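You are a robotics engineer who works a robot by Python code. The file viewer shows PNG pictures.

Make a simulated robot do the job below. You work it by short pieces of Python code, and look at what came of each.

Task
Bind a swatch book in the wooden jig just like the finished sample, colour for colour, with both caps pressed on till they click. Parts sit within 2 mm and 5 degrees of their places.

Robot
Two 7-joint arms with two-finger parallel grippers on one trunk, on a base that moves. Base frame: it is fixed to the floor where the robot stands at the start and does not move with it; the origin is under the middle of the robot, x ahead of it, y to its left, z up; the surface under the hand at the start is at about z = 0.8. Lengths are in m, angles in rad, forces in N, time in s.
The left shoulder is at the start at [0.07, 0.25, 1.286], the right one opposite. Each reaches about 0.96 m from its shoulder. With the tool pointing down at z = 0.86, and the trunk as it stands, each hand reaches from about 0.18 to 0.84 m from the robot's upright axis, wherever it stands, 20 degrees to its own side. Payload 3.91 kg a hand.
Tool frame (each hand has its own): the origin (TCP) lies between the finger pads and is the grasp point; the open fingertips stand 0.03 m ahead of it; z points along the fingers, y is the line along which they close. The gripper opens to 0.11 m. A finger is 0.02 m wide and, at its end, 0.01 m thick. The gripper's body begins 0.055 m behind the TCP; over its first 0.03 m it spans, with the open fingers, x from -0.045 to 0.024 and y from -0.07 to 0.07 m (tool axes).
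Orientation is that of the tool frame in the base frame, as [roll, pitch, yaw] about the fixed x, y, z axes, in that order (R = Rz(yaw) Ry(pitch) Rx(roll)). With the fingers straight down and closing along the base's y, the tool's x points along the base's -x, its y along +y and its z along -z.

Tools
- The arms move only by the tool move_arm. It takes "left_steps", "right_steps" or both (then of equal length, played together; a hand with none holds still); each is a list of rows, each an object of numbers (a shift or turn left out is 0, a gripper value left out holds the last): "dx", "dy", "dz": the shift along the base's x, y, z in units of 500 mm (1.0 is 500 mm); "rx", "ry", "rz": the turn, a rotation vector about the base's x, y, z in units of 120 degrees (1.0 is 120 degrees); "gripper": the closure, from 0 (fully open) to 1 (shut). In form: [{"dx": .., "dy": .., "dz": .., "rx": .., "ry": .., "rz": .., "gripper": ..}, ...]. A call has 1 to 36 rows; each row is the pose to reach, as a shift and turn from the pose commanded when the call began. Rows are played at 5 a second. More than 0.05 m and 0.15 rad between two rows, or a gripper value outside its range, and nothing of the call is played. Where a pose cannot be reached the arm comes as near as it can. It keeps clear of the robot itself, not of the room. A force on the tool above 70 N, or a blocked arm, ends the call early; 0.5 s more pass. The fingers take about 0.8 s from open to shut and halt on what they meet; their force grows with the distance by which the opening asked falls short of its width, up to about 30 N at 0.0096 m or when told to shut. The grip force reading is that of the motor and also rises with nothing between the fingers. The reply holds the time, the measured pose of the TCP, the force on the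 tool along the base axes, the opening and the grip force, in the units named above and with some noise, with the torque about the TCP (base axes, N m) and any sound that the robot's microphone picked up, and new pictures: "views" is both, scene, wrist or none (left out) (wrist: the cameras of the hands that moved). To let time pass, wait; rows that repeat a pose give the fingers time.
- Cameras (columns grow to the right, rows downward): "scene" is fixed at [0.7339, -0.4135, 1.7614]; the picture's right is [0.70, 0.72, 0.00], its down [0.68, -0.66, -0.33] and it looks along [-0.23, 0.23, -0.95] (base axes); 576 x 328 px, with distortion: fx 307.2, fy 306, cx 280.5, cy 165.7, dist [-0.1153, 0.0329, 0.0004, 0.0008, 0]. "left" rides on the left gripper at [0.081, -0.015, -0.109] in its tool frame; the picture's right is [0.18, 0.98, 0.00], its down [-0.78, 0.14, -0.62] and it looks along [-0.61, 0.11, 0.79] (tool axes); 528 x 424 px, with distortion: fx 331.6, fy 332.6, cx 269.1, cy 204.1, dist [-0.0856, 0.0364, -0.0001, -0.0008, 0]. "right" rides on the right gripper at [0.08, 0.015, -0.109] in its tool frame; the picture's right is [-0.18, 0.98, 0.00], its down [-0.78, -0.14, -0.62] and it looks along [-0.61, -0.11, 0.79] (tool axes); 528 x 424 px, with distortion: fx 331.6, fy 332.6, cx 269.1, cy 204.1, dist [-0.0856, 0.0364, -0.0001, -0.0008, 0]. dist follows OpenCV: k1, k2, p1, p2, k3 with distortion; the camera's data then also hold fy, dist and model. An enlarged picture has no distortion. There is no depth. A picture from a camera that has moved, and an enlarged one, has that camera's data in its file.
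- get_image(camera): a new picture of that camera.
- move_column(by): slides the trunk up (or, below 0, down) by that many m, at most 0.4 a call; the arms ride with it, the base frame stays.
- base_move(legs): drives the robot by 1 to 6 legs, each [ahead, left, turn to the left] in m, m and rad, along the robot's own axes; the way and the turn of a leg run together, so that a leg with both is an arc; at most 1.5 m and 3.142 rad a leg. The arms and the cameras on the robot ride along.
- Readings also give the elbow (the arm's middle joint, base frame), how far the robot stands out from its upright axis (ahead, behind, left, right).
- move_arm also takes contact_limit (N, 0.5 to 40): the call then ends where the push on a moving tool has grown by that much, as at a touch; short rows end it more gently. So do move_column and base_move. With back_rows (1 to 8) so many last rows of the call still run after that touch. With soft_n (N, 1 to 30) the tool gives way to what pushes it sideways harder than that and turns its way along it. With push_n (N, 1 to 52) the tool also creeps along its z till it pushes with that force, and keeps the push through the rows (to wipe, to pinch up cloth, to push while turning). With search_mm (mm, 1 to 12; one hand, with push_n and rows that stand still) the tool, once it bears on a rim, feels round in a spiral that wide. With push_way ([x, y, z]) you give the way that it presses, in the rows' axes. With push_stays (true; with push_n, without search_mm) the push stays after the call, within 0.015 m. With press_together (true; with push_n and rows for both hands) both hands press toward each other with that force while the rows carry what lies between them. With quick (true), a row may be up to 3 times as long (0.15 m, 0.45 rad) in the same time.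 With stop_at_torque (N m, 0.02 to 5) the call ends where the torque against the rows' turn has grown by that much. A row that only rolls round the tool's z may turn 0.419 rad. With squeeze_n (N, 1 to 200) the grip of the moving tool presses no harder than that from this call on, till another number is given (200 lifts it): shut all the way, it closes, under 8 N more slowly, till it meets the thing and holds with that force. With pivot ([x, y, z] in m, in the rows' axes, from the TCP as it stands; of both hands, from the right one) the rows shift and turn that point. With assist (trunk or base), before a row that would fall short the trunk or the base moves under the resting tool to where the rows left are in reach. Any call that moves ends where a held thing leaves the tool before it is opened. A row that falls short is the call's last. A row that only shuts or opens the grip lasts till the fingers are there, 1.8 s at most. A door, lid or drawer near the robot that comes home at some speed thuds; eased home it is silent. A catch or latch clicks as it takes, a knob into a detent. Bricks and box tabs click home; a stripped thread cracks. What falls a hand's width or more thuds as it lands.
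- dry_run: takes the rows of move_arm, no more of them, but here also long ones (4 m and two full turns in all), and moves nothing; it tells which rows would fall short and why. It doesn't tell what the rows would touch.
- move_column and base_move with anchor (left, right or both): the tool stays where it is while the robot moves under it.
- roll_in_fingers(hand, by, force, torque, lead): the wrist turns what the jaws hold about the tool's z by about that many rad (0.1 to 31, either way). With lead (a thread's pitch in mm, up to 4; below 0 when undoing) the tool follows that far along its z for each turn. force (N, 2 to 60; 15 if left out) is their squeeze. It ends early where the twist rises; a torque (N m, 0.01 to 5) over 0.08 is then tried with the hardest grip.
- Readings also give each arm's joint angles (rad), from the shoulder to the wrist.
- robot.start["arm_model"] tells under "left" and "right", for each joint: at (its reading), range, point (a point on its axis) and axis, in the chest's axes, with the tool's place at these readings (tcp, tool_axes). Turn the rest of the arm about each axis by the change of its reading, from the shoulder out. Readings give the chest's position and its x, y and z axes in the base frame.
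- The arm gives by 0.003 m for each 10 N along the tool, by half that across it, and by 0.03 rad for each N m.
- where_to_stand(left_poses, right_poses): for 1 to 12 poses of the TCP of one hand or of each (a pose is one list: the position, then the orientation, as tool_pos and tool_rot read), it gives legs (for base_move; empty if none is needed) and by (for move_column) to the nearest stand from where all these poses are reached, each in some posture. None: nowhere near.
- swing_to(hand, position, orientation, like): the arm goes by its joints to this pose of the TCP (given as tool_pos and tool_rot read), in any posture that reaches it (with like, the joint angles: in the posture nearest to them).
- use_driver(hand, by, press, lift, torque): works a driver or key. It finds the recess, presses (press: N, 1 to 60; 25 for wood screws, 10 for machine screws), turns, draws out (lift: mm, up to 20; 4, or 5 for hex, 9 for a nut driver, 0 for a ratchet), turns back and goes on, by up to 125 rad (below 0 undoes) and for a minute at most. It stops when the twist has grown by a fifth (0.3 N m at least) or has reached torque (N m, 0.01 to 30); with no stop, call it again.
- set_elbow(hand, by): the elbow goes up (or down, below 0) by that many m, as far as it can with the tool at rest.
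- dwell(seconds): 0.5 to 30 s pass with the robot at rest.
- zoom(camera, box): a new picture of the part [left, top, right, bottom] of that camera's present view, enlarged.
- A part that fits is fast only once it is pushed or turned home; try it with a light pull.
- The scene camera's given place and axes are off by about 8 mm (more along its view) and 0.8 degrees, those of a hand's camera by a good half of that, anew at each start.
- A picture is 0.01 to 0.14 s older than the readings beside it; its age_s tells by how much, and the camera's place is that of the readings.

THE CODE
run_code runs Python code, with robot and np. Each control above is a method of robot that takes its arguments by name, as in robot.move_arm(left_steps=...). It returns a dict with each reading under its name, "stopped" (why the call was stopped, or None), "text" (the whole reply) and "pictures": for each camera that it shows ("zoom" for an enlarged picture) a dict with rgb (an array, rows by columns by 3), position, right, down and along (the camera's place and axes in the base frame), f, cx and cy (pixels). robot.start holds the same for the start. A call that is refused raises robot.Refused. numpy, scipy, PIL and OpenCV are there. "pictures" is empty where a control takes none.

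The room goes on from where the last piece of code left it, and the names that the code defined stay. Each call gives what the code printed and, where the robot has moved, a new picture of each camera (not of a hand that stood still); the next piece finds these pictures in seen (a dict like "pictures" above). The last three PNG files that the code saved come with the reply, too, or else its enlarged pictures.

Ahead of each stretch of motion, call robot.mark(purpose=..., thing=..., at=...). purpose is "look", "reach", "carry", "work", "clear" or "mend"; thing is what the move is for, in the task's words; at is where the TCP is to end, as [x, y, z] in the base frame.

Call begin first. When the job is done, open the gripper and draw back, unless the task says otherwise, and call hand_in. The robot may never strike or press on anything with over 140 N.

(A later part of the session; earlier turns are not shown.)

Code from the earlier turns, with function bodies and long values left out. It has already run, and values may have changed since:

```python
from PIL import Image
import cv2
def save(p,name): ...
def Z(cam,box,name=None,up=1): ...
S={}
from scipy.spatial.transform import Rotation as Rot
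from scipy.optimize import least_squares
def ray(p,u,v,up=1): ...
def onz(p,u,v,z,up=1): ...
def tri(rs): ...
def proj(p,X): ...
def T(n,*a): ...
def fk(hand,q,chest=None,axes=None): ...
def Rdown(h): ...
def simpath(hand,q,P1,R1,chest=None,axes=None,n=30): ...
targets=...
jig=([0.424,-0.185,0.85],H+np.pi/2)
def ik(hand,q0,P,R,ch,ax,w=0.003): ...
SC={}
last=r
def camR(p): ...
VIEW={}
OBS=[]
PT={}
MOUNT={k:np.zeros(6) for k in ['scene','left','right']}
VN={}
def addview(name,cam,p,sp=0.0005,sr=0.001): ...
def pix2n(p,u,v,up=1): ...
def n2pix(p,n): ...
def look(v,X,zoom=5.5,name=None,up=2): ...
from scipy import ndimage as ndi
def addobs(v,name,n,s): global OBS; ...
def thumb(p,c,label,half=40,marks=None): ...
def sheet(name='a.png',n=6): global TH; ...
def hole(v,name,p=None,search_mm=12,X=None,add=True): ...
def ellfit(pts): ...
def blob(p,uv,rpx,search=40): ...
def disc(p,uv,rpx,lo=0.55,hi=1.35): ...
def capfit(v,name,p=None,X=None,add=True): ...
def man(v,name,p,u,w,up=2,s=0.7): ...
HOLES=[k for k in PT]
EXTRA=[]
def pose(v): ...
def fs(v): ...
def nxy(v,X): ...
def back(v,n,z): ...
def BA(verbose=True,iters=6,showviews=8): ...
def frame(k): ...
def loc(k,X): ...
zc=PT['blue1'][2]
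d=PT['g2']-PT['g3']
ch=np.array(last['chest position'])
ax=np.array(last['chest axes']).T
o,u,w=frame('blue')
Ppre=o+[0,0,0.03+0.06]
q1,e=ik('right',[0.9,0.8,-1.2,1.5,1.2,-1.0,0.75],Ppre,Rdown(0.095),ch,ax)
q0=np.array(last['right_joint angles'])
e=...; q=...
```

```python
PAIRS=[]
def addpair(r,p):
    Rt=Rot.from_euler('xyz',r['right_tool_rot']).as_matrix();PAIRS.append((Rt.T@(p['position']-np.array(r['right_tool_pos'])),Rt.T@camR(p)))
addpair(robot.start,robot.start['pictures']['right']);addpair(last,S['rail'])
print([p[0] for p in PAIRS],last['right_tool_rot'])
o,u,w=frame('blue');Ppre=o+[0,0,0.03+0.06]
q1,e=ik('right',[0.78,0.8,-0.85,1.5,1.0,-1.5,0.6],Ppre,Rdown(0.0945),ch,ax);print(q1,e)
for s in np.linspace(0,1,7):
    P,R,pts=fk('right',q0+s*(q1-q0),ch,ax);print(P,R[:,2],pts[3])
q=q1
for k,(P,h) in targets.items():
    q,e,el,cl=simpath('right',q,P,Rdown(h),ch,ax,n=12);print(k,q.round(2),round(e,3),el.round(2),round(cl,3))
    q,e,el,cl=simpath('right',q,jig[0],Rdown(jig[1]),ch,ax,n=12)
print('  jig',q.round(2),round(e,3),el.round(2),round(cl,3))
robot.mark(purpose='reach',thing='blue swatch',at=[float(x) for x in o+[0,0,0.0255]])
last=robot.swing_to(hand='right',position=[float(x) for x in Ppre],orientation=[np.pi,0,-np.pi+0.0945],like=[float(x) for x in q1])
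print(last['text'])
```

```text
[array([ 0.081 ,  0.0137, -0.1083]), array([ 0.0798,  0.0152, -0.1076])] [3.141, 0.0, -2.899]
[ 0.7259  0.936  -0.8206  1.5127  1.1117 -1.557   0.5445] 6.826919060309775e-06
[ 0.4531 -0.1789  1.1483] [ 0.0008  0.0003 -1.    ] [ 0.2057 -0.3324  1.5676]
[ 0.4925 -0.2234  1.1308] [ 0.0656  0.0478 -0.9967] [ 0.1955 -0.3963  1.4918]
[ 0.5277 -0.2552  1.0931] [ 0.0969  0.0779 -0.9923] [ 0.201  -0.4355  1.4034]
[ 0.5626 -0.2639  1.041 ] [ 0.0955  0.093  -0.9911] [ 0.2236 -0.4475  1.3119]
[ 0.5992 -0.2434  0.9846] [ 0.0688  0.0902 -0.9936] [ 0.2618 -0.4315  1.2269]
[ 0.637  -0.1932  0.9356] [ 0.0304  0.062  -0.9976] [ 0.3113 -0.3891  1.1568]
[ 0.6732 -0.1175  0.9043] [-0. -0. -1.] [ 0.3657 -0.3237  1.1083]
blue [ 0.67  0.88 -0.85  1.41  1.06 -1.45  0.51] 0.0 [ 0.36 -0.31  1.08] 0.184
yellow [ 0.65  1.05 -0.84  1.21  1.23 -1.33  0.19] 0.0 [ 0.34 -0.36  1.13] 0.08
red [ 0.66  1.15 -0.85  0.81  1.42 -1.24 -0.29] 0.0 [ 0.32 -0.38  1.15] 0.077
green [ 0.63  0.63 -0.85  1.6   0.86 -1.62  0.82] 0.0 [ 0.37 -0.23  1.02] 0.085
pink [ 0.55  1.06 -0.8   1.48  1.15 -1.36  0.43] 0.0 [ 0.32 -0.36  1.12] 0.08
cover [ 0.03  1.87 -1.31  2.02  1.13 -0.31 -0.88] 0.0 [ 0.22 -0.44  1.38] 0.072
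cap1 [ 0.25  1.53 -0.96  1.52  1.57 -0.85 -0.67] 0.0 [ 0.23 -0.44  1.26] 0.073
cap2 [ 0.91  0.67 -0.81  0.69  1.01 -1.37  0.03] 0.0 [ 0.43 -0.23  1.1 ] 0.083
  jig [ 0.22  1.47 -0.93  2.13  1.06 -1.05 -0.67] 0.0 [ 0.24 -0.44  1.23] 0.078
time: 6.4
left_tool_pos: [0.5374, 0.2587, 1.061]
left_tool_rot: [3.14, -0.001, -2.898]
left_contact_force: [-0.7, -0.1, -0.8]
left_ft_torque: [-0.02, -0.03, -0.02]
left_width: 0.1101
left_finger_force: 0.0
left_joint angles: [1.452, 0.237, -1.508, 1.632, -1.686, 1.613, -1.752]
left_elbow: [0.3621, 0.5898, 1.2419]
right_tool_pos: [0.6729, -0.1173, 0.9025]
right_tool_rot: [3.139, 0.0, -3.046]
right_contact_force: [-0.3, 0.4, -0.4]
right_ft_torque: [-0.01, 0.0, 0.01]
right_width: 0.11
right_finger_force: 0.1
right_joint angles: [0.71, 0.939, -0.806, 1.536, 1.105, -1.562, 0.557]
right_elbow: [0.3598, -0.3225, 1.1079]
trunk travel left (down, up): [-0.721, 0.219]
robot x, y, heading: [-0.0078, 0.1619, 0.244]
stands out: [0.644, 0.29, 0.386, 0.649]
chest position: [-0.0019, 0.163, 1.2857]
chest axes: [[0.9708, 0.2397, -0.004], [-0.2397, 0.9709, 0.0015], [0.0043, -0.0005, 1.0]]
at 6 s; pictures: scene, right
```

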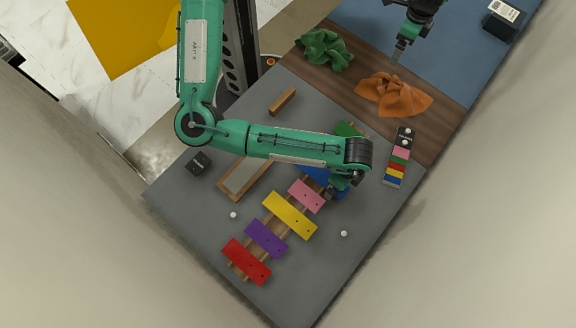

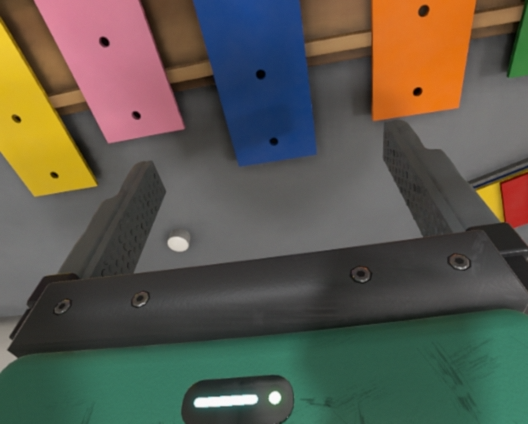

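```python
def newview(name,sp=0.0004,sr=0.0007):
    p=robot.get_image(camera='right')['pictures']['right'];addview(name,'right',p,sp,sr);addpair(last,p);return p
p=newview('R2');print(p['position'],seen['right']['position'],[x[0] for x in PAIRS])
print([Rot.from_matrix(x[1]@PAIRS[0][1].T).as_rotvec() for x in PAIRS])
for k in ['blue1','blue2','pink1','pink2','orange1','orange2','yellow1','yellow2']:print(k,hole('R2',k,search_mm=7))
print(capfit('R2','cap2'))
sheet()
BA(['blue','tip','g','cap'])
TCp=np.mean([x[0] for x in PAIRS]+[[0.08,0.015,-0.109]]*3,0);TCR=Rot.from_matrix([x[1] for x in PAIRS]).mean().as_matrix();print(TCp,TCR.T)
VIEW['T']=dict(cam='right',pos=TCp,R=TCR,sp=0.0003,sr=0.0007);VN['T']=np.zeros(6)
for key,uv in [('f1',(549,197)),('f1',(689,488)),('f2',(322,175)),('f2',(311,515))]:print(back('T',pix2n(S[key],*uv,2),0.03))
S['x']=look('R2',PT['pink2']+[0.01,0.02,0],5,'b.png')
```

```text
[ 0.5908 -0.1121  1.013 ] [ 0.5908 -0.1121  1.013 ] [array([ 0.081 ,  0.0137, -0.1083]), array([ 0.0798,  0.0152, -0.1076]), array([ 0.0812,  0.0133, -0.1105])]
[array([0., 0., 0.]), array([-0.0016,  0.0004, -0.0013]), array([ 0.0036, -0.0034,  0.0003])]
blue1 (array([-0.0256, -0.3952]), np.float64(0.006352619011211775), 0.15449949559483853)
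blue2 (array([ 0.0144, -0.1885]), np.float64(0.006178024742429671), 0.14935542757644316)
pink1 (array([-0.5143, -0.5048]), np.float64(0.0074745281268217955), 0.1422822818090238)
pink2 (array([-0.4077, -0.2719]), np.float64(0.006810660326483447), 0.1209070878285495)
orange1 (array([ 0.4852, -0.6048]), np.float64(0.007756060102362695), 0.12186565823203506)
orange2 (array([ 0.4593, -0.3467]), np.float64(0.007118335631063713), 0.1108091103468249)
yellow1 (array([-0.7937, -0.2679]), np.float64(0.0076445873839482885), 0.12595706663910672)
yellow2 (array([-0.6678, -0.0902]), np.float64(0.007185504876004227), 0.10773458777208733)
(array([-0.2773,  0.1209]), np.float64(0.018698410665041718), 0.13016214987152588)
chi2 27.1 nobs 69
scene [-0.0051  0.0048  0.0134  0.0032 -0.002   0.0027  0.0025 -0.0005] [0.0033 0.0034 0.0051 0.0031 0.0028 0.0022 0.0044 0.0012]
left [-0.0009 -0.0012 -0.0039  0.0027 -0.0041 -0.0036 -0.0011  0.0003] [0.0023 0.0024 0.0035 0.0039 0.003  0.0026 0.0044 0.0025]
right [ 0.0013  0.0001 -0.0048 -0.0073 -0.0043  0.003  -0.0006  0.0007] [0.0021 0.0023 0.0033 0.0018 0.0015 0.002  0.0024 0.0016]
S [-0. -0. -0.  0.  0. -0.] (0.8, 'g2')
R0 [ 0.4  1.1 -0.4 -0.5 -1.3 -0.1] (0.6, 'g2')
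L0 [-0.6  1.1 -0.3 -0.1  0.2  0.2] (0.4, 'blue2')
R1 [ 0.3 -0.2  0.5 -1.2 -1.1 -0.4] (0.8, 'blue2')
L1 [ 0.  -0.1  0.  -0.2 -0.  -0. ] (0.1, 'green2')
R2 [-0.2  0.1 -0.3  0.7  0.5  0.1] (0.5, 'yellow2')
blue1 [ 0.6472 -0.1208  0.8191] [0.0024 0.0021 0.0033]
blue2 [ 0.6917 -0.1167  0.8192] [0.0025 0.0022 0.0033]
cap1 [ 0.5096 -0.4079  0.8149] [0.0024 0.0022 0.0033]
cap2 [ 0.7842 -0.2074  0.8149] [0.0025 0.0022 0.0033]
g1 [ 0.3911 -0.1546  0.823 ] [0.0024 0.0021 0.0033]
g2 [ 0.4502 -0.149   0.8231] [0.0024 0.0021 0.0033]
g3 [ 0.4698 -0.3623  0.823 ] [0.0024 0.0022 0.0033]
green1 [0.5983 0.0503 0.8192] [0.0025 0.0022 0.0033]
green2 [0.6429 0.0544 0.8192] [0.0025 0.0022 0.0033]
tipA [ 0.4223 -0.1694  0.8486] [0.0024 0.0021 0.0033]
tipB [ 0.4264 -0.214   0.8486] [0.0024 0.0021 0.0033]
pitch 0.044730257881493915
[ 0.0803  0.0145 -0.1089] [[-0.1781  0.984  -0.0002]
 [-0.7761 -0.1406 -0.6147]
 [-0.6049 -0.1094  0.7888]]
[ 0.0101 -0.0575  0.03  ]
[-0.0095 -0.0574  0.03  ]
[0.0098 0.0568 0.03  ]
[-0.0101  0.0569  0.03  ]
at 6 s; pictures: a.png, b.png
```

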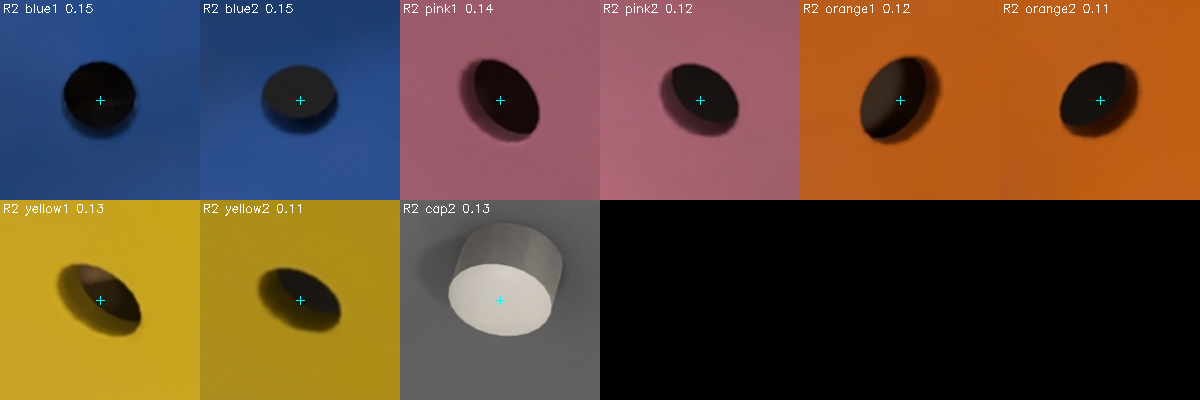

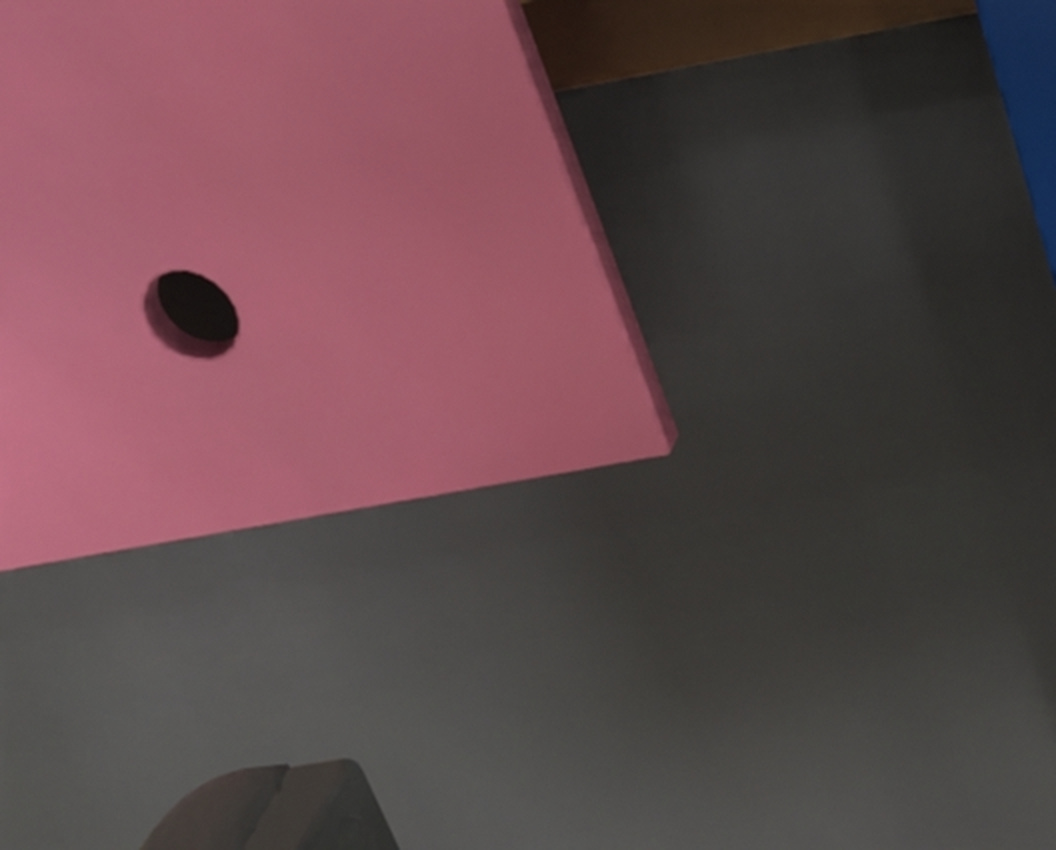

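```python
FC={'fa':('f1',(549,197),(1,-1)),'fb':('f1',(689,488),(-1,-1)),'fc':('f2',(322,175),(1,1)),'fd':('f2',(311,515),(-1,1))}
for n,(key,uv,sg) in FC.items():
    addobs('T',n,pix2n(S[key],*uv,2),(8 if n=='fd' else 2)/S[key]['f']);PT[n]=np.array([0.01*sg[0],0.055*sg[1],0.03])
def fingercon():
    a,b,c_,d=[PT[n] for n in ['fa','fb','fc','fd']]
    return np.array([(a[0]-c_[0])/.0002,(b[0]-d[0])/.0005,(a[0]+b[0])/.0006,(a[1]+c_[1])/.0003,(a[1]-b[1])/.0002,(c_[1]-d[1])/.0002,(a[2]-b[2])/.0001,(a[2]-c_[2])/.0001,(a[2]-d[2])/.0001,(a[2]-0.03)/.0006,(c_[1]-0.0555)/.0007])
EXTRA.append(fingercon)
BA(['blue','tip','f'])
def toolpose(v):
    o,R=pose(v);ot,Rt=pose('T');Rw=R@Rt.T;return o-Rw@ot,Rw
def camtool(p):
    Rw=camR(p)@TCR.T;return p['position']-Rw@TCp,Rw
def hd(R): return np.arctan2(-R[1,0],-R[0,0])
def row(d,rv=(0,0,0),g=None):
    r=dict(dx=float(d[0]/.5),dy=float(d[1]/.5),dz=float(d[2]/.5),rx=float(rv[0]/np.radians(120)),ry=float(rv[1]/np.radians(120)),rz=float(rv[2]/np.radians(120)))
    if g is not None:r['gripper']=float(np.clip(g,0,1))
    return r
def G(wd):return 1-wd/0.11
def brief(r):
    print('t',r['time'],'stopped',r['stopped'],'pos',r['right_tool_pos'],'rot',r['right_tool_rot'],'F',r['right_contact_force'],'T',r['right_ft_torque'],'w',r['right_width'],'grip',r['right_finger_force'],'q',r['right_joint angles'],'elbow',r['right_elbow'])
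    for k in r:
        if k not in robot.start:print('  ',k,r[k])
def mv(rows,**kw):
    global last
    last=robot.move_arm(right_steps=rows,**kw);brief(last);return last
def ease(n): 
    s=np.linspace(0,1,n+1)[1:];return 0.5*s+0.5*(3*s*s-2*s**3)
P,R=toolpose('R2');o,u,w=frame('blue');print(P,hd(R),o)
tgt=o+[0,0,0.03+0.012];d=tgt-P;rv=Rot.from_matrix(Rdown(np.arctan2(u[1],u[0]))@R.T).as_rotvec();print(d,rv)
mv([row(d*s,rv*s,G(0.075)*min(1,1.4*s)) for s in ease(5)],squeeze_n=15);
```

```text
chi2 29.8 nobs 73
scene [-0.0036  0.0059  0.0152  0.0023 -0.0021  0.002   0.0029 -0.0009] [0.0026 0.003  0.0046 0.003  0.0027 0.0019 0.0043 0.0012]
left [-0.0012 -0.0016 -0.0012  0.0028 -0.0039 -0.0042 -0.0006  0.0004] [0.0015 0.0018 0.0024 0.0038 0.0029 0.0024 0.0043 0.0025]
right [ 0.0016 -0.0002 -0.0016 -0.0074 -0.004   0.0022 -0.0006  0.0006] [0.0004 0.0007 0.0019 0.0017 0.0013 0.0016 0.0023 0.0015]
S [ 0. -0. -0. -0.  0. -0.] (0.8, 'g2')
R0 [ 0.5  1.2 -0.2 -0.5 -1.2 -0.3] (0.6, 'g2')
L0 [-0.4  1.3 -0.4 -0.1  0.1  0.4] (0.4, 'blue2')
R1 [ 0.3 -0.4  0.5 -1.3 -1.  -0.6] (0.8, 'orange1')
L1 [ 0.  -0.1  0.  -0.2 -0.  -0.1] (0.1, 'green2')
R2 [-0.2  0.2 -0.3  0.8  0.5  0.1] (0.5, 'yellow2')
T [-0.  -0.   0.   0.1 -0.  -0.1] (0.5, 'fa')
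blue1 [ 0.6489 -0.1205  0.8164] [0.0011 0.0005 0.0018]
blue2 [ 0.6935 -0.1164  0.8164] [0.0011 0.0005 0.0018]
fa [ 0.0096 -0.056   0.0299] [0.0004 0.0007 0.0006]
fb [-0.0096 -0.056   0.0299] [0.0004 0.0007 0.0006]
fc [0.0096 0.056  0.0299] [0.0004 0.0006 0.0006]
fd [-0.0097  0.056   0.0299] [0.0006 0.0006 0.0006]
tipA [ 0.4241 -0.1693  0.8458] [0.0011 0.0006 0.0018]
tipB [ 0.4282 -0.2139  0.8458] [0.0011 0.0006 0.0018]
pitch 0.04474080692627137
[ 0.6722 -0.1186  0.904 ] 0.09500695292637651 [ 0.6712 -0.1184  0.8164]
[-0.001   0.0002 -0.0456] [-0.0008  0.0019 -0.002 ]
t 8.5 stopped None pos [0.6751, -0.1175, 0.8577] rot [-3.141, -0.005, -3.048] F [-0.2, -0.5, -0.4] T [-0.02, -0.02, -0.01] w 0.0747 grip 0.0 q [0.67, 0.899, -0.824, 1.461, 1.066, -1.491, 0.527] elbow [0.3582, -0.3198, 1.0935]
   right joints allow a turn about the tool's z of [3.665, -3.491]
at 9 s; pictures: scene, right
```

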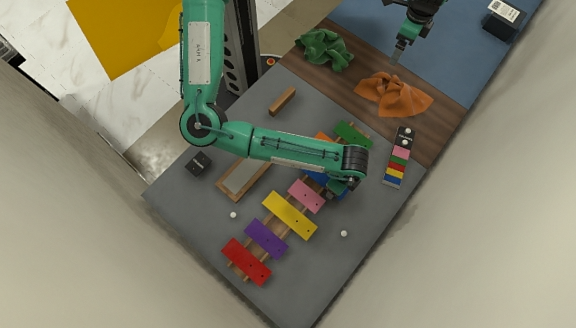

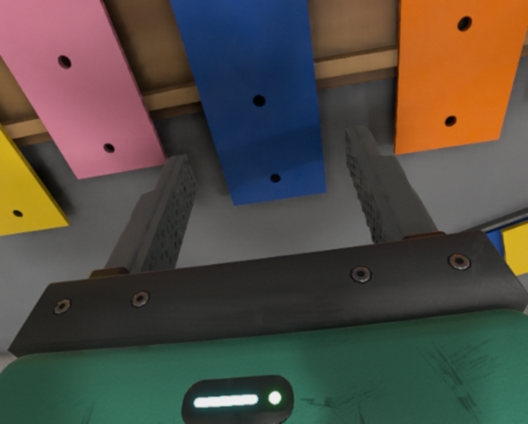

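```python
p=newview('R3')
for k in ['blue1','blue2','pink1','pink2','orange1','orange2','yellow2']:hole('R3',k,search_mm=5)
sheet('c.png')
BA(['blue']);P,R=toolpose('R3');print(P,R[:,2],hd(R),camtool(p))
def bright(p,name,up=2,gam=0.6):
    im=np.asarray(p['rgb']).astype(float);lo,hi=np.percentile(im,0.5),np.percentile(im,99.5);im=np.clip((im-lo)/(hi-lo),0,1)**gam*255
    im=Image.fromarray(im.astype(np.uint8));im.resize((im.width*up,im.height*up),Image.LANCZOS).save(name)
S['f3']=look('T',[0,-0.038,0.03],5);S['f4']=look('T',[0,0.038,0.03],5);bright(S['f3'],'a.png',gam=.9);bright(S['f4'],'b.png',gam=.9)
for key,n,sg in [('f3','fa',1),('f3','fb',1),('f4','fc',-1),('f4','fd',-1)]:print(n,n2pix(S[key],nxy('T',PT[n]+[0,sg*(0.11-0.0747)/2,0]))*2+.5)
```

```text
chi2 55.1 nobs 80
scene [-0.0033  0.0058  0.0149  0.0021 -0.0016 -0.      0.0029 -0.0009] [0.0026 0.003  0.0046 0.003  0.0026 0.0018 0.0043 0.0011]
left [-0.0002 -0.0016 -0.001   0.0029 -0.0025 -0.0053 -0.0004  0.0004] [0.0014 0.0017 0.0024 0.0038 0.0029 0.0023 0.0043 0.0025]
right [ 0.0015 -0.0003 -0.001  -0.0078 -0.0033  0.0006 -0.0013  0.001 ] [0.0004 0.0006 0.0019 0.0015 0.0013 0.0015 0.0022 0.0014]
S [ 0. -0. -0.  0.  0.  0.] (0.8, 'pink2')
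R0 [ 0.9  1.5 -0.2 -0.3 -1.1 -0.2] (0.6, 'g2')
L0 [-0.3  1.1 -0.3 -0.3  0.1  0.5] (0.4, 'blue2')
R1 [ 0.2 -0.   0.6 -0.6 -1.  -0.2] (0.9, 'blue2')
L1 [ 0.  -0.1  0.  -0.1  0.  -0. ] (0.1, 'green2')
R2 [-0.1  1.2 -0.2  1.7  0.5  0.5] (0.8, 'yellow2')
T [-0.  0.  0.  0.  0. -0.] (0.4, 'fa')
R3 [-0.1 -1.2 -0.1 -1.3 -0.1 -0.4] (0.6, 'pink2')
blue1 [ 0.6493 -0.1195  0.8158] [0.001  0.0005 0.0017]
blue2 [ 0.6939 -0.1152  0.8158] [0.0011 0.0005 0.0017]
pitch 0.04478276143562297
[ 0.6737 -0.1179  0.859 ] [-0.0032  0.0014 -1.    ] 0.0952607367840887 (array([ 0.6738, -0.1165,  0.859 ]), array([[-0.9954, -0.0956, -0.0033],
       [-0.0956,  0.9954,  0.0027],
       [ 0.003 ,  0.003 , -1.    ]]))
fa [465.7338 266.733 ]
fb [589.5441 583.0109]
fc [516.5132 250.2591]
fd [531.6329 600.5178]
at 9 s; pictures: c.png, a.png, b.png
```

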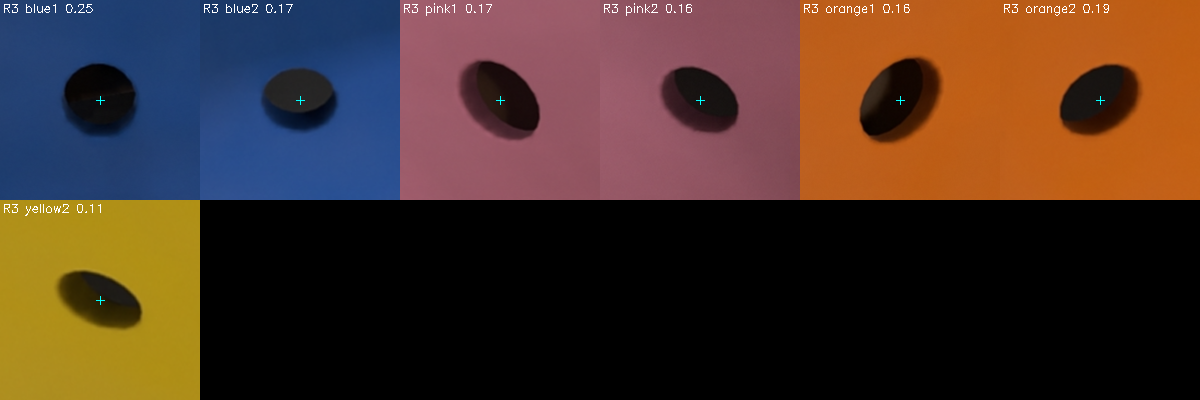

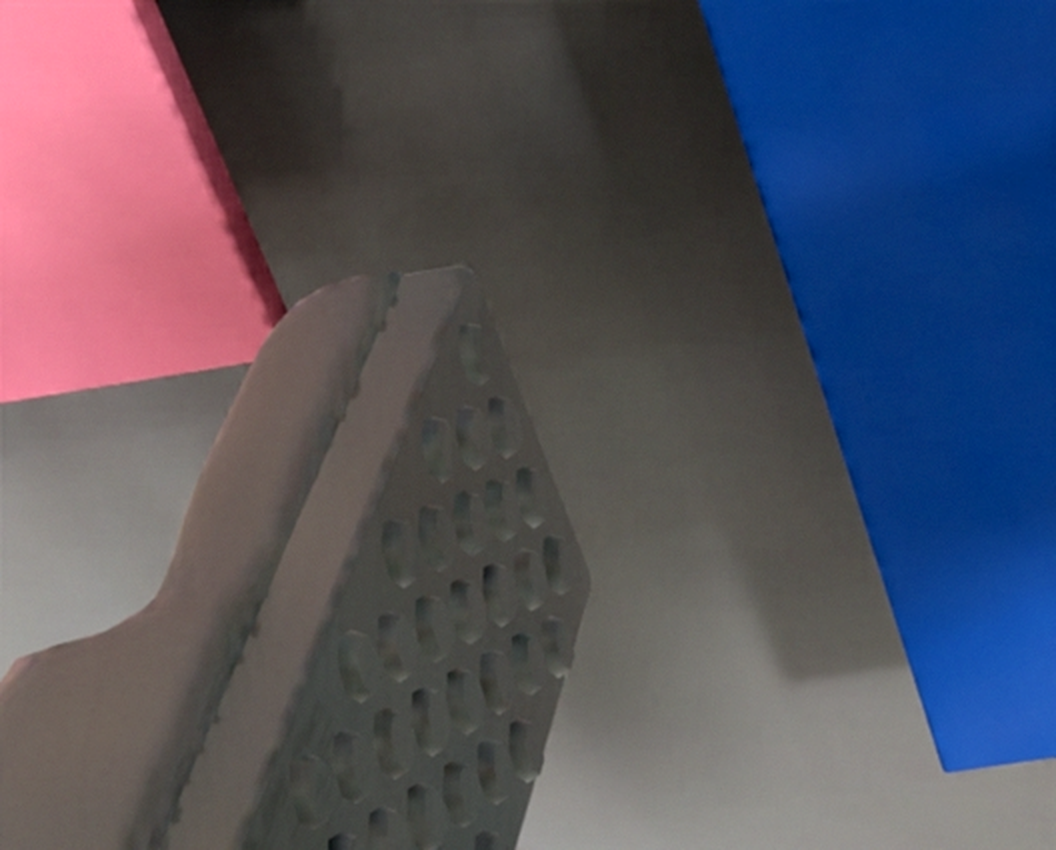

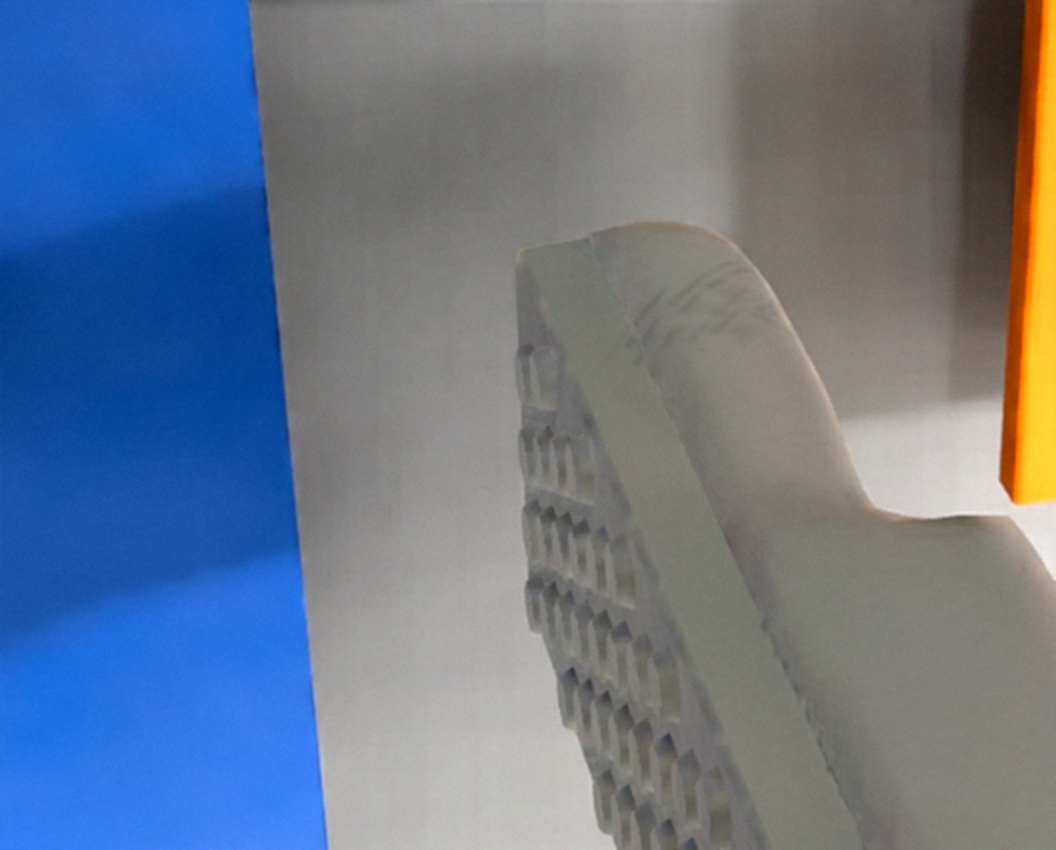

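```python
for v in ['R1','R2','R3','L1']:VIEW[v].update(sp=0.001,sr=0.0015)
for n,key,uv,src,sg in [('fe','f3',(467,266),'fa',1),('ff','f3',(590,582),'fb',1),('fg','f4',(518,251),'fc',-1)]:
    addobs('T',n,pix2n(S[key],*uv,2),1/S[key]['f']);PT[n]=PT[src]+[0,sg*0.01765,0]
for n in ['fa','fb','fc']:addobs('T',n,pix2n(S[FC[n][0]],*FC[n][1],2),1/S[FC[n][0]]['f'])
EXTRA.append(lambda:np.r_[PT['fe']-PT['fa']-[0,0.01765,0],PT['ff']-PT['fb']-[0,0.01765,0],PT['fg']-PT['fc']+[0,0.01765,0]]/0.0001)
EXTRA.append(lambda:(np.linalg.norm(PT['tipA']-PT['tipB'])-0.045)/0.00008)
BA(['blue','tip','fa','fc','g1']);P,R=toolpose('R3');o,u,w=frame('blue');print(P,R[:,2],hd(R),o)
tgt=o+[0,0,0.03-0.0045];d=tgt-P;rv=Rot.from_matrix(Rdown(np.arctan2(u[1],u[0]))@R.T).as_rotvec();print(d,rv)
assert np.linalg.norm(d[:2])<0.005 and -0.022<d[2]<-0.014
mv([row(d*s,rv*s) for s in ease(3)]+[row(d,rv),row(d,rv,1)]);
```

```text
chi2 28.4 nobs 83
scene [-0.003   0.0061  0.0127  0.0021 -0.0023  0.0001  0.0024 -0.0009] [0.0027 0.003  0.0044 0.003  0.0027 0.0019 0.0043 0.0012]
left [ 0.0009 -0.0016 -0.0011  0.0025 -0.002  -0.0053 -0.0003  0.0001] [0.0015 0.0019 0.0021 0.0038 0.0029 0.0023 0.0044 0.0025]
right [ 0.0015 -0.0001 -0.0006 -0.0063 -0.0034  0.0005 -0.0024 -0.0004] [0.0004 0.0006 0.0011 0.002  0.0014 0.0015 0.0023 0.0016]
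S [ 0. -0. -0. -0.  0.  0.] (0.8, 'pink2')
R0 [ 0.4  0.3  0.5 -0.3 -1.2 -0.2] (0.6, 'g2')
L0 [-0.6  0.3 -0.3 -0.6  0.2  0.4] (0.4, 'blue2')
R1 [ 0.1 -0.1  1.2 -0.7 -0.8 -0.3] (0.9, 'blue2')
L1 [-0. -0.  0. -0.  0. -0.] (0.0, 'green2')
R2 [-0.   1.3 -0.5  1.9  0.8  0.5] (0.6, 'pink2')
T [ 0.  0.  0. -0.  0. -0.] (0.6, 'fa')
R3 [-0.1 -1.1 -0.5 -1.3  0.1 -0.4] (0.6, 'pink2')
blue1 [ 0.6496 -0.1194  0.8146] [0.0009 0.0007 0.0012]
blue2 [ 0.6943 -0.1151  0.8146] [0.001  0.0007 0.0012]
fa [ 0.0096 -0.0558  0.0299] [0.0003 0.0003 0.0006]
fc [0.0096 0.0558 0.0299] [0.0003 0.0003 0.0006]
g1 [ 0.3923 -0.154   0.8184] [0.001  0.0008 0.0013]
tipA [ 0.4237 -0.1689  0.8442] [0.0009 0.0007 0.0013]
tipB [ 0.428  -0.2137  0.8442] [0.0009 0.0007 0.0013]
pitch 0.04497216310971376
[ 0.6737 -0.1178  0.8585] [-0.0034  0.0014 -1.    ] 0.09524655738072649 [ 0.6719 -0.1173  0.8146]
[-0.0017  0.0005 -0.0184] [-0.0014 -0.0034  0.0002]
t 10.5 stopped None pos [0.6704, -0.1185, 0.8392] rot [-3.14, -0.006, -3.047] F [0.2, -0.2, 0.7] T [-0.01, 0.02, -0.02] w 0.0542 grip 12.8 q [0.649, 0.888, -0.831, 1.442, 1.052, -1.459, 0.52] elbow [0.3582, -0.3122, 1.0841]
   left_mean force [0.0, -0.17, -0.04]
   right_mean force [-0.14, -0.09, 0.16]
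   right joints allow a turn about the tool's z of [3.665, -3.491]
at 11 s; pictures: scene, right
```

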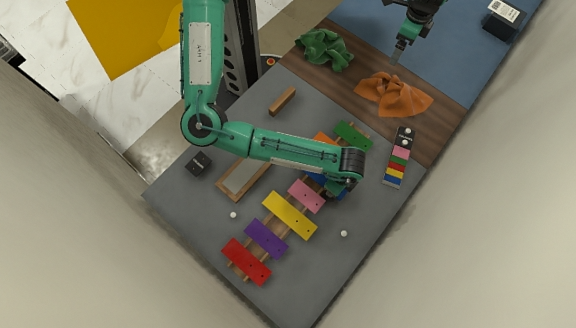

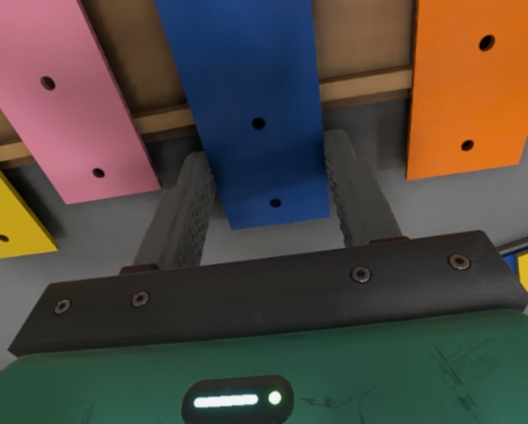

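```python
def newview(name,sp=0.001,sr=0.0015):
    p=robot.get_image(camera='right')['pictures']['right'];addview(name,'right',p,sp,sr);addpair(last,p);return p
def locate(v):
    ob=[o for o in OBS if o[0]==v];X=np.array([PT[o[1]] for o in ob]);N=np.array([o[2] for o in ob]);sg=np.array([o[3] for o in ob])[:,None]
    def f(x):
        VN[v]=x*1e-3;return np.r_[((nxy(v,X)-N)/sg).ravel(),VN[v]/np.array([VIEW[v]['sp']]*3+[VIEW[v]['sr']]*3)]
    s=least_squares(f,np.zeros(6));f(s.x);P,R=toolpose(v);print(v,'VN',s.x.round(1),'maxres',np.abs(s.fun).max().round(1),'tool',P,'z',R[:,2],'hd',round(hd(R),4));return P,R
def inhand(X1,X2,search=4):
    """holes of the held card in the tool frame, card taken as square to the tool"""
    n1=hole('T','h1',None,search,np.array(X1),False)[0];n2=hole('T','h2',None,search,np.array(X2),False)[0]
    a,b=back('T',n1,0.025),back('T',n2,0.025);o=pose('T')[0];k=0.045/np.linalg.norm(a-b)
    a,b=o+(a-o)*k,o+(b-o)*k;print('in hand',(a*1000).round(2),(b*1000).round(2));return a,b
p=newview('R4')
for k in ['pink1','pink2','orange1','orange2']:hole('R4',k,search_mm=5)
P,R=locate('R4');print('target',tgt)
h1,h2=inhand([0.0225,0,0.0255],[-0.0225,0,0.0255]);print(P+R@h1,P+R@h2)
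sheet('a.png')
for uv in [(171,375),(232,419),(519,126),(461,81)]:print('block top',back('S',pix2n(S['block'],*uv,2),0.83))
for uv in [(176,446),(236,490),(514,205)]:print('block foot',back('S',pix2n(S['block'],*uv,2),0.80))
bright(look('T',[0,-0.028,0.027],5),'b.png')
```

```text
R4 VN [ 0.1 -1.1  0.7  1.  -0.  -0.4] maxres 1.1 tool [ 0.67   -0.1183  0.8397] z [-0.0055 -0.0007 -1.    ] hd 0.0952
target [ 0.6719 -0.1173  0.8401]
in hand [20.3   0.11 26.42] [-24.7   -0.06  26.42]
[ 0.6497 -0.1202  0.8134] [ 0.6945 -0.1161  0.8132]
block top [ 0.326  -0.0836  0.83  ]
block top [ 0.3469 -0.0811  0.83  ]
block top [0.3361 0.0376 0.83  ]
block top [0.3149 0.0363 0.83  ]
block foot [ 0.3297 -0.0868  0.8   ]
block foot [ 0.3509 -0.0844  0.8   ]
block foot [0.3403 0.0333 0.8   ]
at 11 s; pictures: a.png, b.png
```

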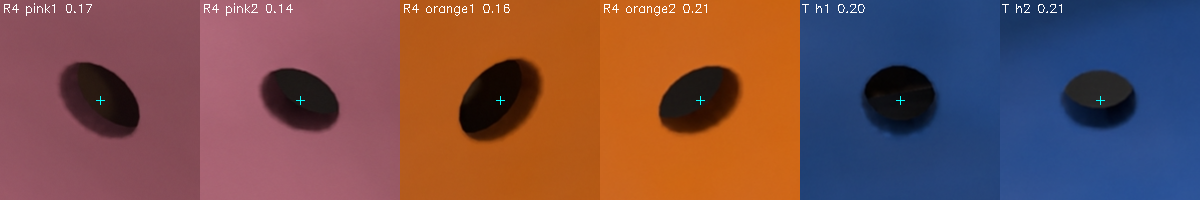

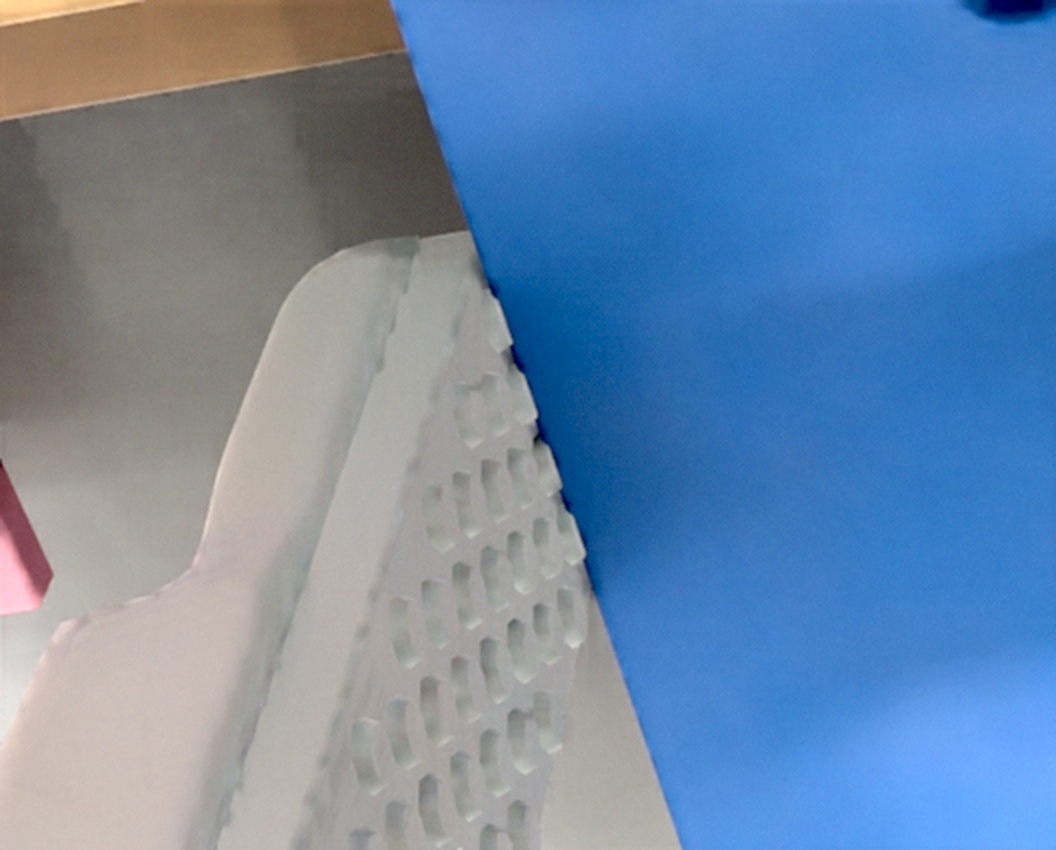

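```python
from scipy.interpolate import PchipInterpolator
def jigframe():
    a,b=PT['tipB'],PT['tipA'];u=b-a;u[2]=0;u/=np.linalg.norm(u);return (a+b)/2,u,np.array([-u[1],u[0],0])
def sm(x):x=np.clip(x,0,1);return 3*x*x-2*x**3
def arc(P0,R0,P1,R1,ztop,up=0.03,g=None,step=0.036,rstep=0.125,gspan=(0.15,0.7)):
    """rise first, then a flowing path to P1; turning and gripper on the way"""
    d=np.array(P1)-P0;rv=Rot.from_matrix(R1@R0.T).as_rotvec();s=np.linspace(0,1,400)
    a=0.2 if up>0 else 0
    t=np.clip((s-a)/(1-a),0,1);h=0.5*t+0.5*sm(t)
    zs=[(0,P0[2])]+([(a,P0[2]+up)] if up>0 else [])+[(a+(1-a)*0.25,ztop),(a+(1-a)*0.65,ztop),(1,P1[2])]
    z=PchipInterpolator(*zip(*zs))(s)-P0[2];X=np.c_[h*d[0],h*d[1],z]
    L=np.r_[0,np.cumsum(np.maximum(np.linalg.norm(np.diff(X,axis=0)*[1,1,2],axis=1)/step,np.diff(h)*np.linalg.norm(rv)/rstep))]
    n=int(np.ceil(L[-1]))+2;wv=np.ones(n);wv[0]=wv[-1]=0.35;wv[1]=wv[-2]=0.7;tt=np.cumsum(wv)/wv.sum()*L[-1];rows=[]
    for l in tt:
        si=np.interp(l,L,s);hi=np.interp(si,s,h)
        rows.append(row([np.interp(si,s,X[:,k]) for k in range(3)],rv*hi,None if g is None else g[0]+(g[1]-g[0])*(hi>gspan[0])))
    return rows
# holes in the tool frame, from the card's known height
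n1=hole('T','h1',None,3,h1,False)[0];n2=hole('T','h2',None,3,h2,False)[0];TH=[]
h1,h2=[R.T@(back('R4',n,PT['blue1'][2])-P) for n in (n1,n2)];print(h1,h2,np.linalg.norm(h1-h2))
J,ju,jw=jigframe();JH=np.arctan2(ju[1],ju[0])
robot.mark(purpose='carry',thing='blue swatch',at=[float(x) for x in [J[0],J[1],0.85]])
P1=J-jw*0.068+[0,0,0.03+0.016]
rows=arc(P,R,P1,Rdown(JH),0.90);print(len(rows),P1)
print(robot.dry_run(right_steps=rows)['text'])
mv(rows);
```

```text
[0.0208 0.0003 0.0253] [-0.0236  0.0001  0.025 ] 0.04443774299614037
17 [ 0.4936 -0.1848  0.8902]
every row is in reach
t 14.4 stopped None pos [0.4933, -0.1829, 0.8905] rot [3.139, 0.009, -1.48] F [0.3, -0.1, -0.9] T [0.04, -0.01, -0.03] w 0.0541 grip 14.5 q [0.405, 1.421, -0.904, 2.039, 1.208, -1.199, -0.791] elbow [0.2526, -0.4316, 1.2217]
   right joints allow a turn about the tool's z of [3.84, -2.094]
at 14 s; pictures: scene, right, 125_zoom.png, 126_zoom.png
```

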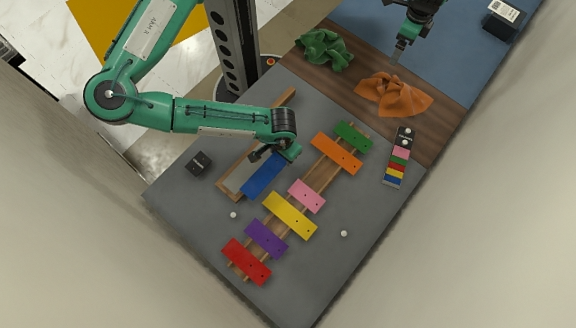

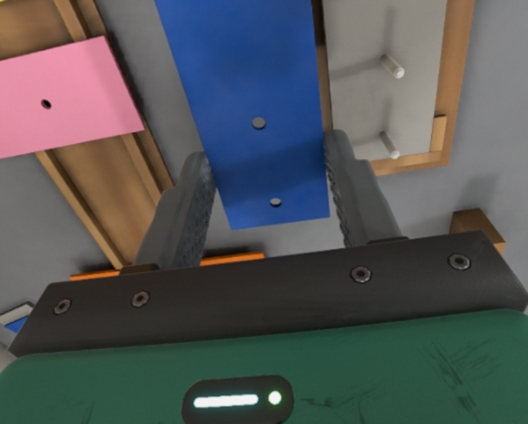

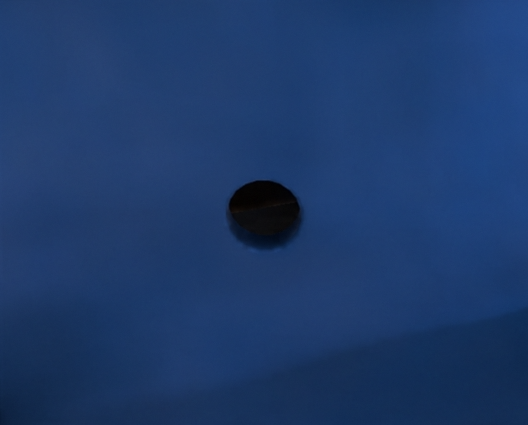

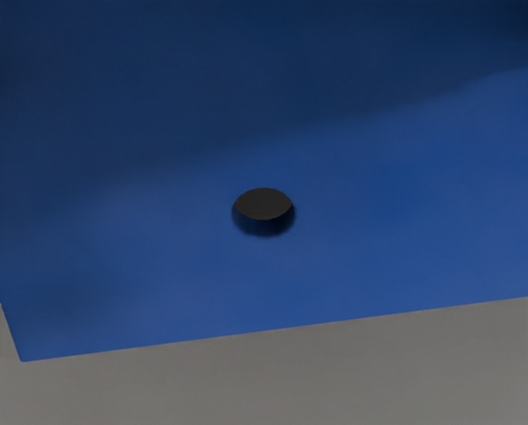

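```python
p=newview('R5')
hole('R5','pink1',search_mm=5)
ZZ={}
def crop(v,name,X=None,half=60,up=4):
    X=PT[name] if X is None else X
    p=look(v,X);c=np.round(n2pix(p,nxy(v,X)));im=cv2.getRectSubPix(np.asarray(p['rgb']).astype(np.uint8),(2*half+1,2*half+1),(float(c[0]),float(c[1])))
    q=dict(p);q['rgb']=im;q['cx']=p['cx']-c[0]+half;q['cy']=p['cy']-c[1]+half;ZZ[v,name]=q
    im=im.astype(float);lo,hi=im.min(),im.max();im=((im-lo)/(hi-lo)*255).astype(np.uint8)
    im=cv2.resize(im,None,fx=up,fy=up,interpolation=cv2.INTER_CUBIC);out=np.zeros((500,500,3),np.uint8);out[:im.shape[0],:im.shape[1]]=im[:500,:500];cv2.putText(out,name,(2,14),0,0.5,(255,255,0),1);return out
def grid(ims,name,n=3):
    ims=list(ims)
    while len(ims)%n:ims.append(np.zeros_like(ims[0]))
    Image.fromarray(np.vstack([np.hstack(ims[i:i+n]) for i in range(0,len(ims),n)])).save(name)
grid([crop('R5','tipA'),crop('R5','tipB'),crop('R5','g1'),crop('T','h1',h1),crop('T','h2',h2),crop('R5','pink1')],'a.png');TH=[]
```

```text
at 14 s; pictures: a.png
```

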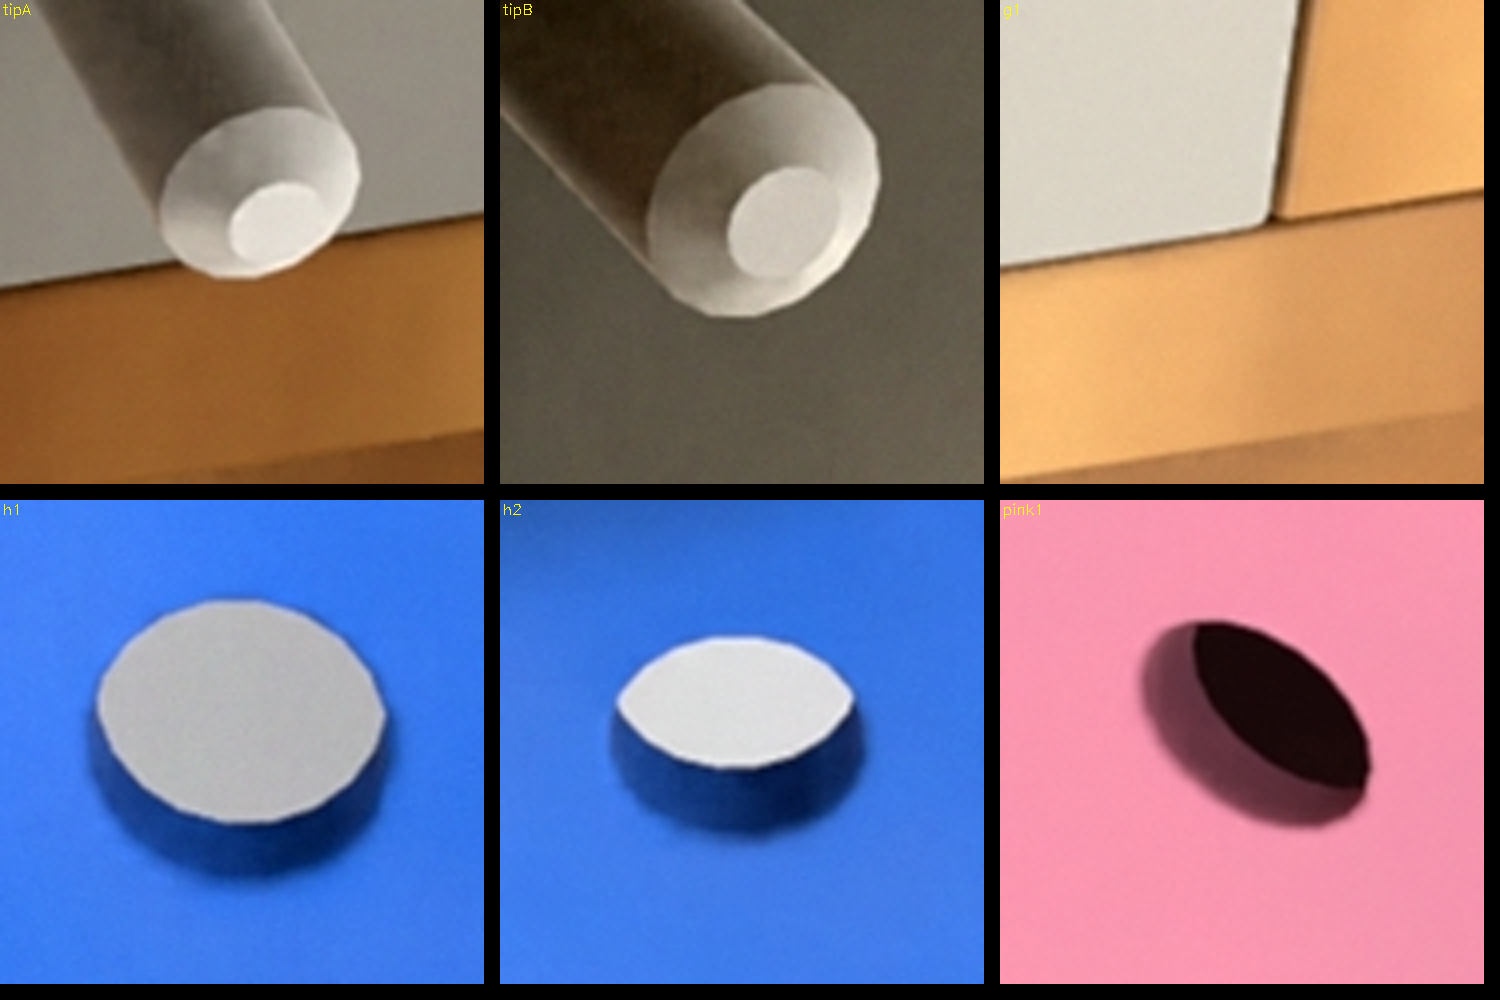

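```python
for n,uv in dict(tipA=(277,222),tipB=(284,222),g1=(270,223)).items():man('R5',n,ZZ['R5',n],*uv,up=4,s=0.5)
TH=[]
BA(['blue','tip','g1']);P,R=toolpose('R5');print(P,R[:,2],hd(R),'target',P1)
def edgepts(v,X,along,outw,span=0.008,n=9):
    p=look(v,X);im=np.asarray(p['rgb']).astype(np.float32);res=[]
    for t in np.linspace(-span,span,n):
        s=np.linspace(-0.0025,0.0025,201);uv=n2pix(p,nxy(v,np.array(X)+t*np.array(along)+s[:,None]*np.array(outw)))
        if uv.min()<1 or uv[:,0].max()>im.shape[1]-2 or uv[:,1].max()>im.shape[0]-2:continue
        pr=np.stack([ndi.map_coordinates(im[...,k],[uv[:,1],uv[:,0]],order=1) for k in range(3)],1)
        g=np.linalg.norm(ndi.gaussian_filter1d(pr,3,axis=0,order=1,mode='nearest'),axis=1);res.append(pix2n(p,*uv[g.argmax()]))
    return np.array(res)
def heldfit(x0,xs,holes,z0=0.026,W=0.055):
    E=[]
    for x in xs:
        for sg in (-1,1):E.append((1,sg*W/2,edgepts('T',[x,sg*W/2,z0],[1,0,0],[0,sg,0],0.005)))
    E.append((0,-0.0375,edgepts('T',[x0-0.0375,0,z0],[0,1,0],[-1,0,0],0.015)))
    o,Rc=pose('T')
    def f(x):
        Rk=Rot.from_rotvec(x[3:6]*1e-3).as_matrix();t=x[:3]*1e-3
        def hit(N):
            d=np.c_[np.atleast_2d(N)/fs('T'),np.ones(len(np.atleast_2d(N)))]@Rc.T@Rk;oo=Rk.T@(o-t);return oo-d*(oo[2]/d[:,2:])
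        r=[(hit(N)[:,k]-val-(np.sign(val)*x[6]*.5e-3 if k else x[7]*1e-3))/0.0002 for k,val,N in E if len(N)]
        for n,xx in zip(holes,(0.0225,-0.0225)):r.append((hit(n)[0,:2]-[xx,0])/0.00008)
        r.append(x[6:]/0.3);r.append(x[3:5]/[8,20]);return np.concatenate(r)
    s=least_squares(f,[x0*1e3,0,z0*1e3,0,0,0,0,0],loss='soft_l1');x=s.x;print('held',x.round(2),'cost',round(s.cost,1),len(s.fun))
    Rk=Rot.from_rotvec(x[3:6]*1e-3).as_matrix();return x[:3]*1e-3,Rk
hn=[pix2n(ZZ['T','h1'],242,240.5,4),pix2n(ZZ['T','h2'],239,237,4)]
Ct,CR=heldfit(-0.002,[0.052,0.025,-0.032],hn)
```

```text
chi2 34.4 nobs 91
scene [-0.0027  0.006   0.0125  0.002  -0.0028 -0.0003  0.0022 -0.0008] [0.0025 0.0029 0.0044 0.003  0.0025 0.0018 0.0043 0.0011]
left [ 0.001  -0.0019 -0.0012  0.0025 -0.0018 -0.0056 -0.0002 -0.    ] [0.0015 0.0018 0.0021 0.0038 0.0029 0.0023 0.0044 0.0025]
right [ 0.0013 -0.0002 -0.0009 -0.0069 -0.0027  0.0004 -0.0017 -0.0005] [0.0004 0.0006 0.001  0.0016 0.0014 0.0014 0.002  0.0014]
L0 [-0.5  0.2 -0.3 -0.7  0.2  0.4] (0.4, 'green2')
R1 [-0.3  0.   1.3 -1.2 -0.6 -0.3] (0.8, 'blue2')
L1 [-0.  0.  0.  0.  0. -0.] (0.0, 'green2')
R2 [-0.1  1.5 -0.7  1.6  1.1  0.5] (0.9, 'pink2')
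T [-0.   0.1  0.  -0.1 -0.  -0. ] (0.7, 'fa')
R3 [-0.2 -0.9 -0.7 -1.7  0.3 -0.5] (0.4, 'blue2')
R4 [ 0.  -0.9  0.5  0.5  0.1 -0.4] (0.7, 'pink2')
R5 [ 0.6  0.3 -0.2  0.8  0.5  0.5] (0.4, 'tipB')
blue1 [ 0.6494 -0.1194  0.8144] [0.0007 0.0006 0.0011]
blue2 [ 0.6942 -0.1151  0.8145] [0.0007 0.0006 0.0011]
g1 [ 0.3919 -0.1541  0.8181] [0.0007 0.0007 0.0011]
tipA [ 0.4234 -0.1689  0.8439] [0.0007 0.0006 0.0011]
tipB [ 0.4277 -0.2137  0.8439] [0.0007 0.0006 0.0011]
pitch 0.04497343538274208
[ 0.4927 -0.1833  0.8905] [-0.0014  0.0088 -1.    ] 1.662290330518273 target [ 0.4936 -0.1848  0.8902]
held [-1.72  0.04 25.74  0.53  9.38  4.97 -0.05  0.03] cost 10.3 71
at 14 s; pictures: 142_zoom.png, 143_zoom.png, 144_zoom.png
```

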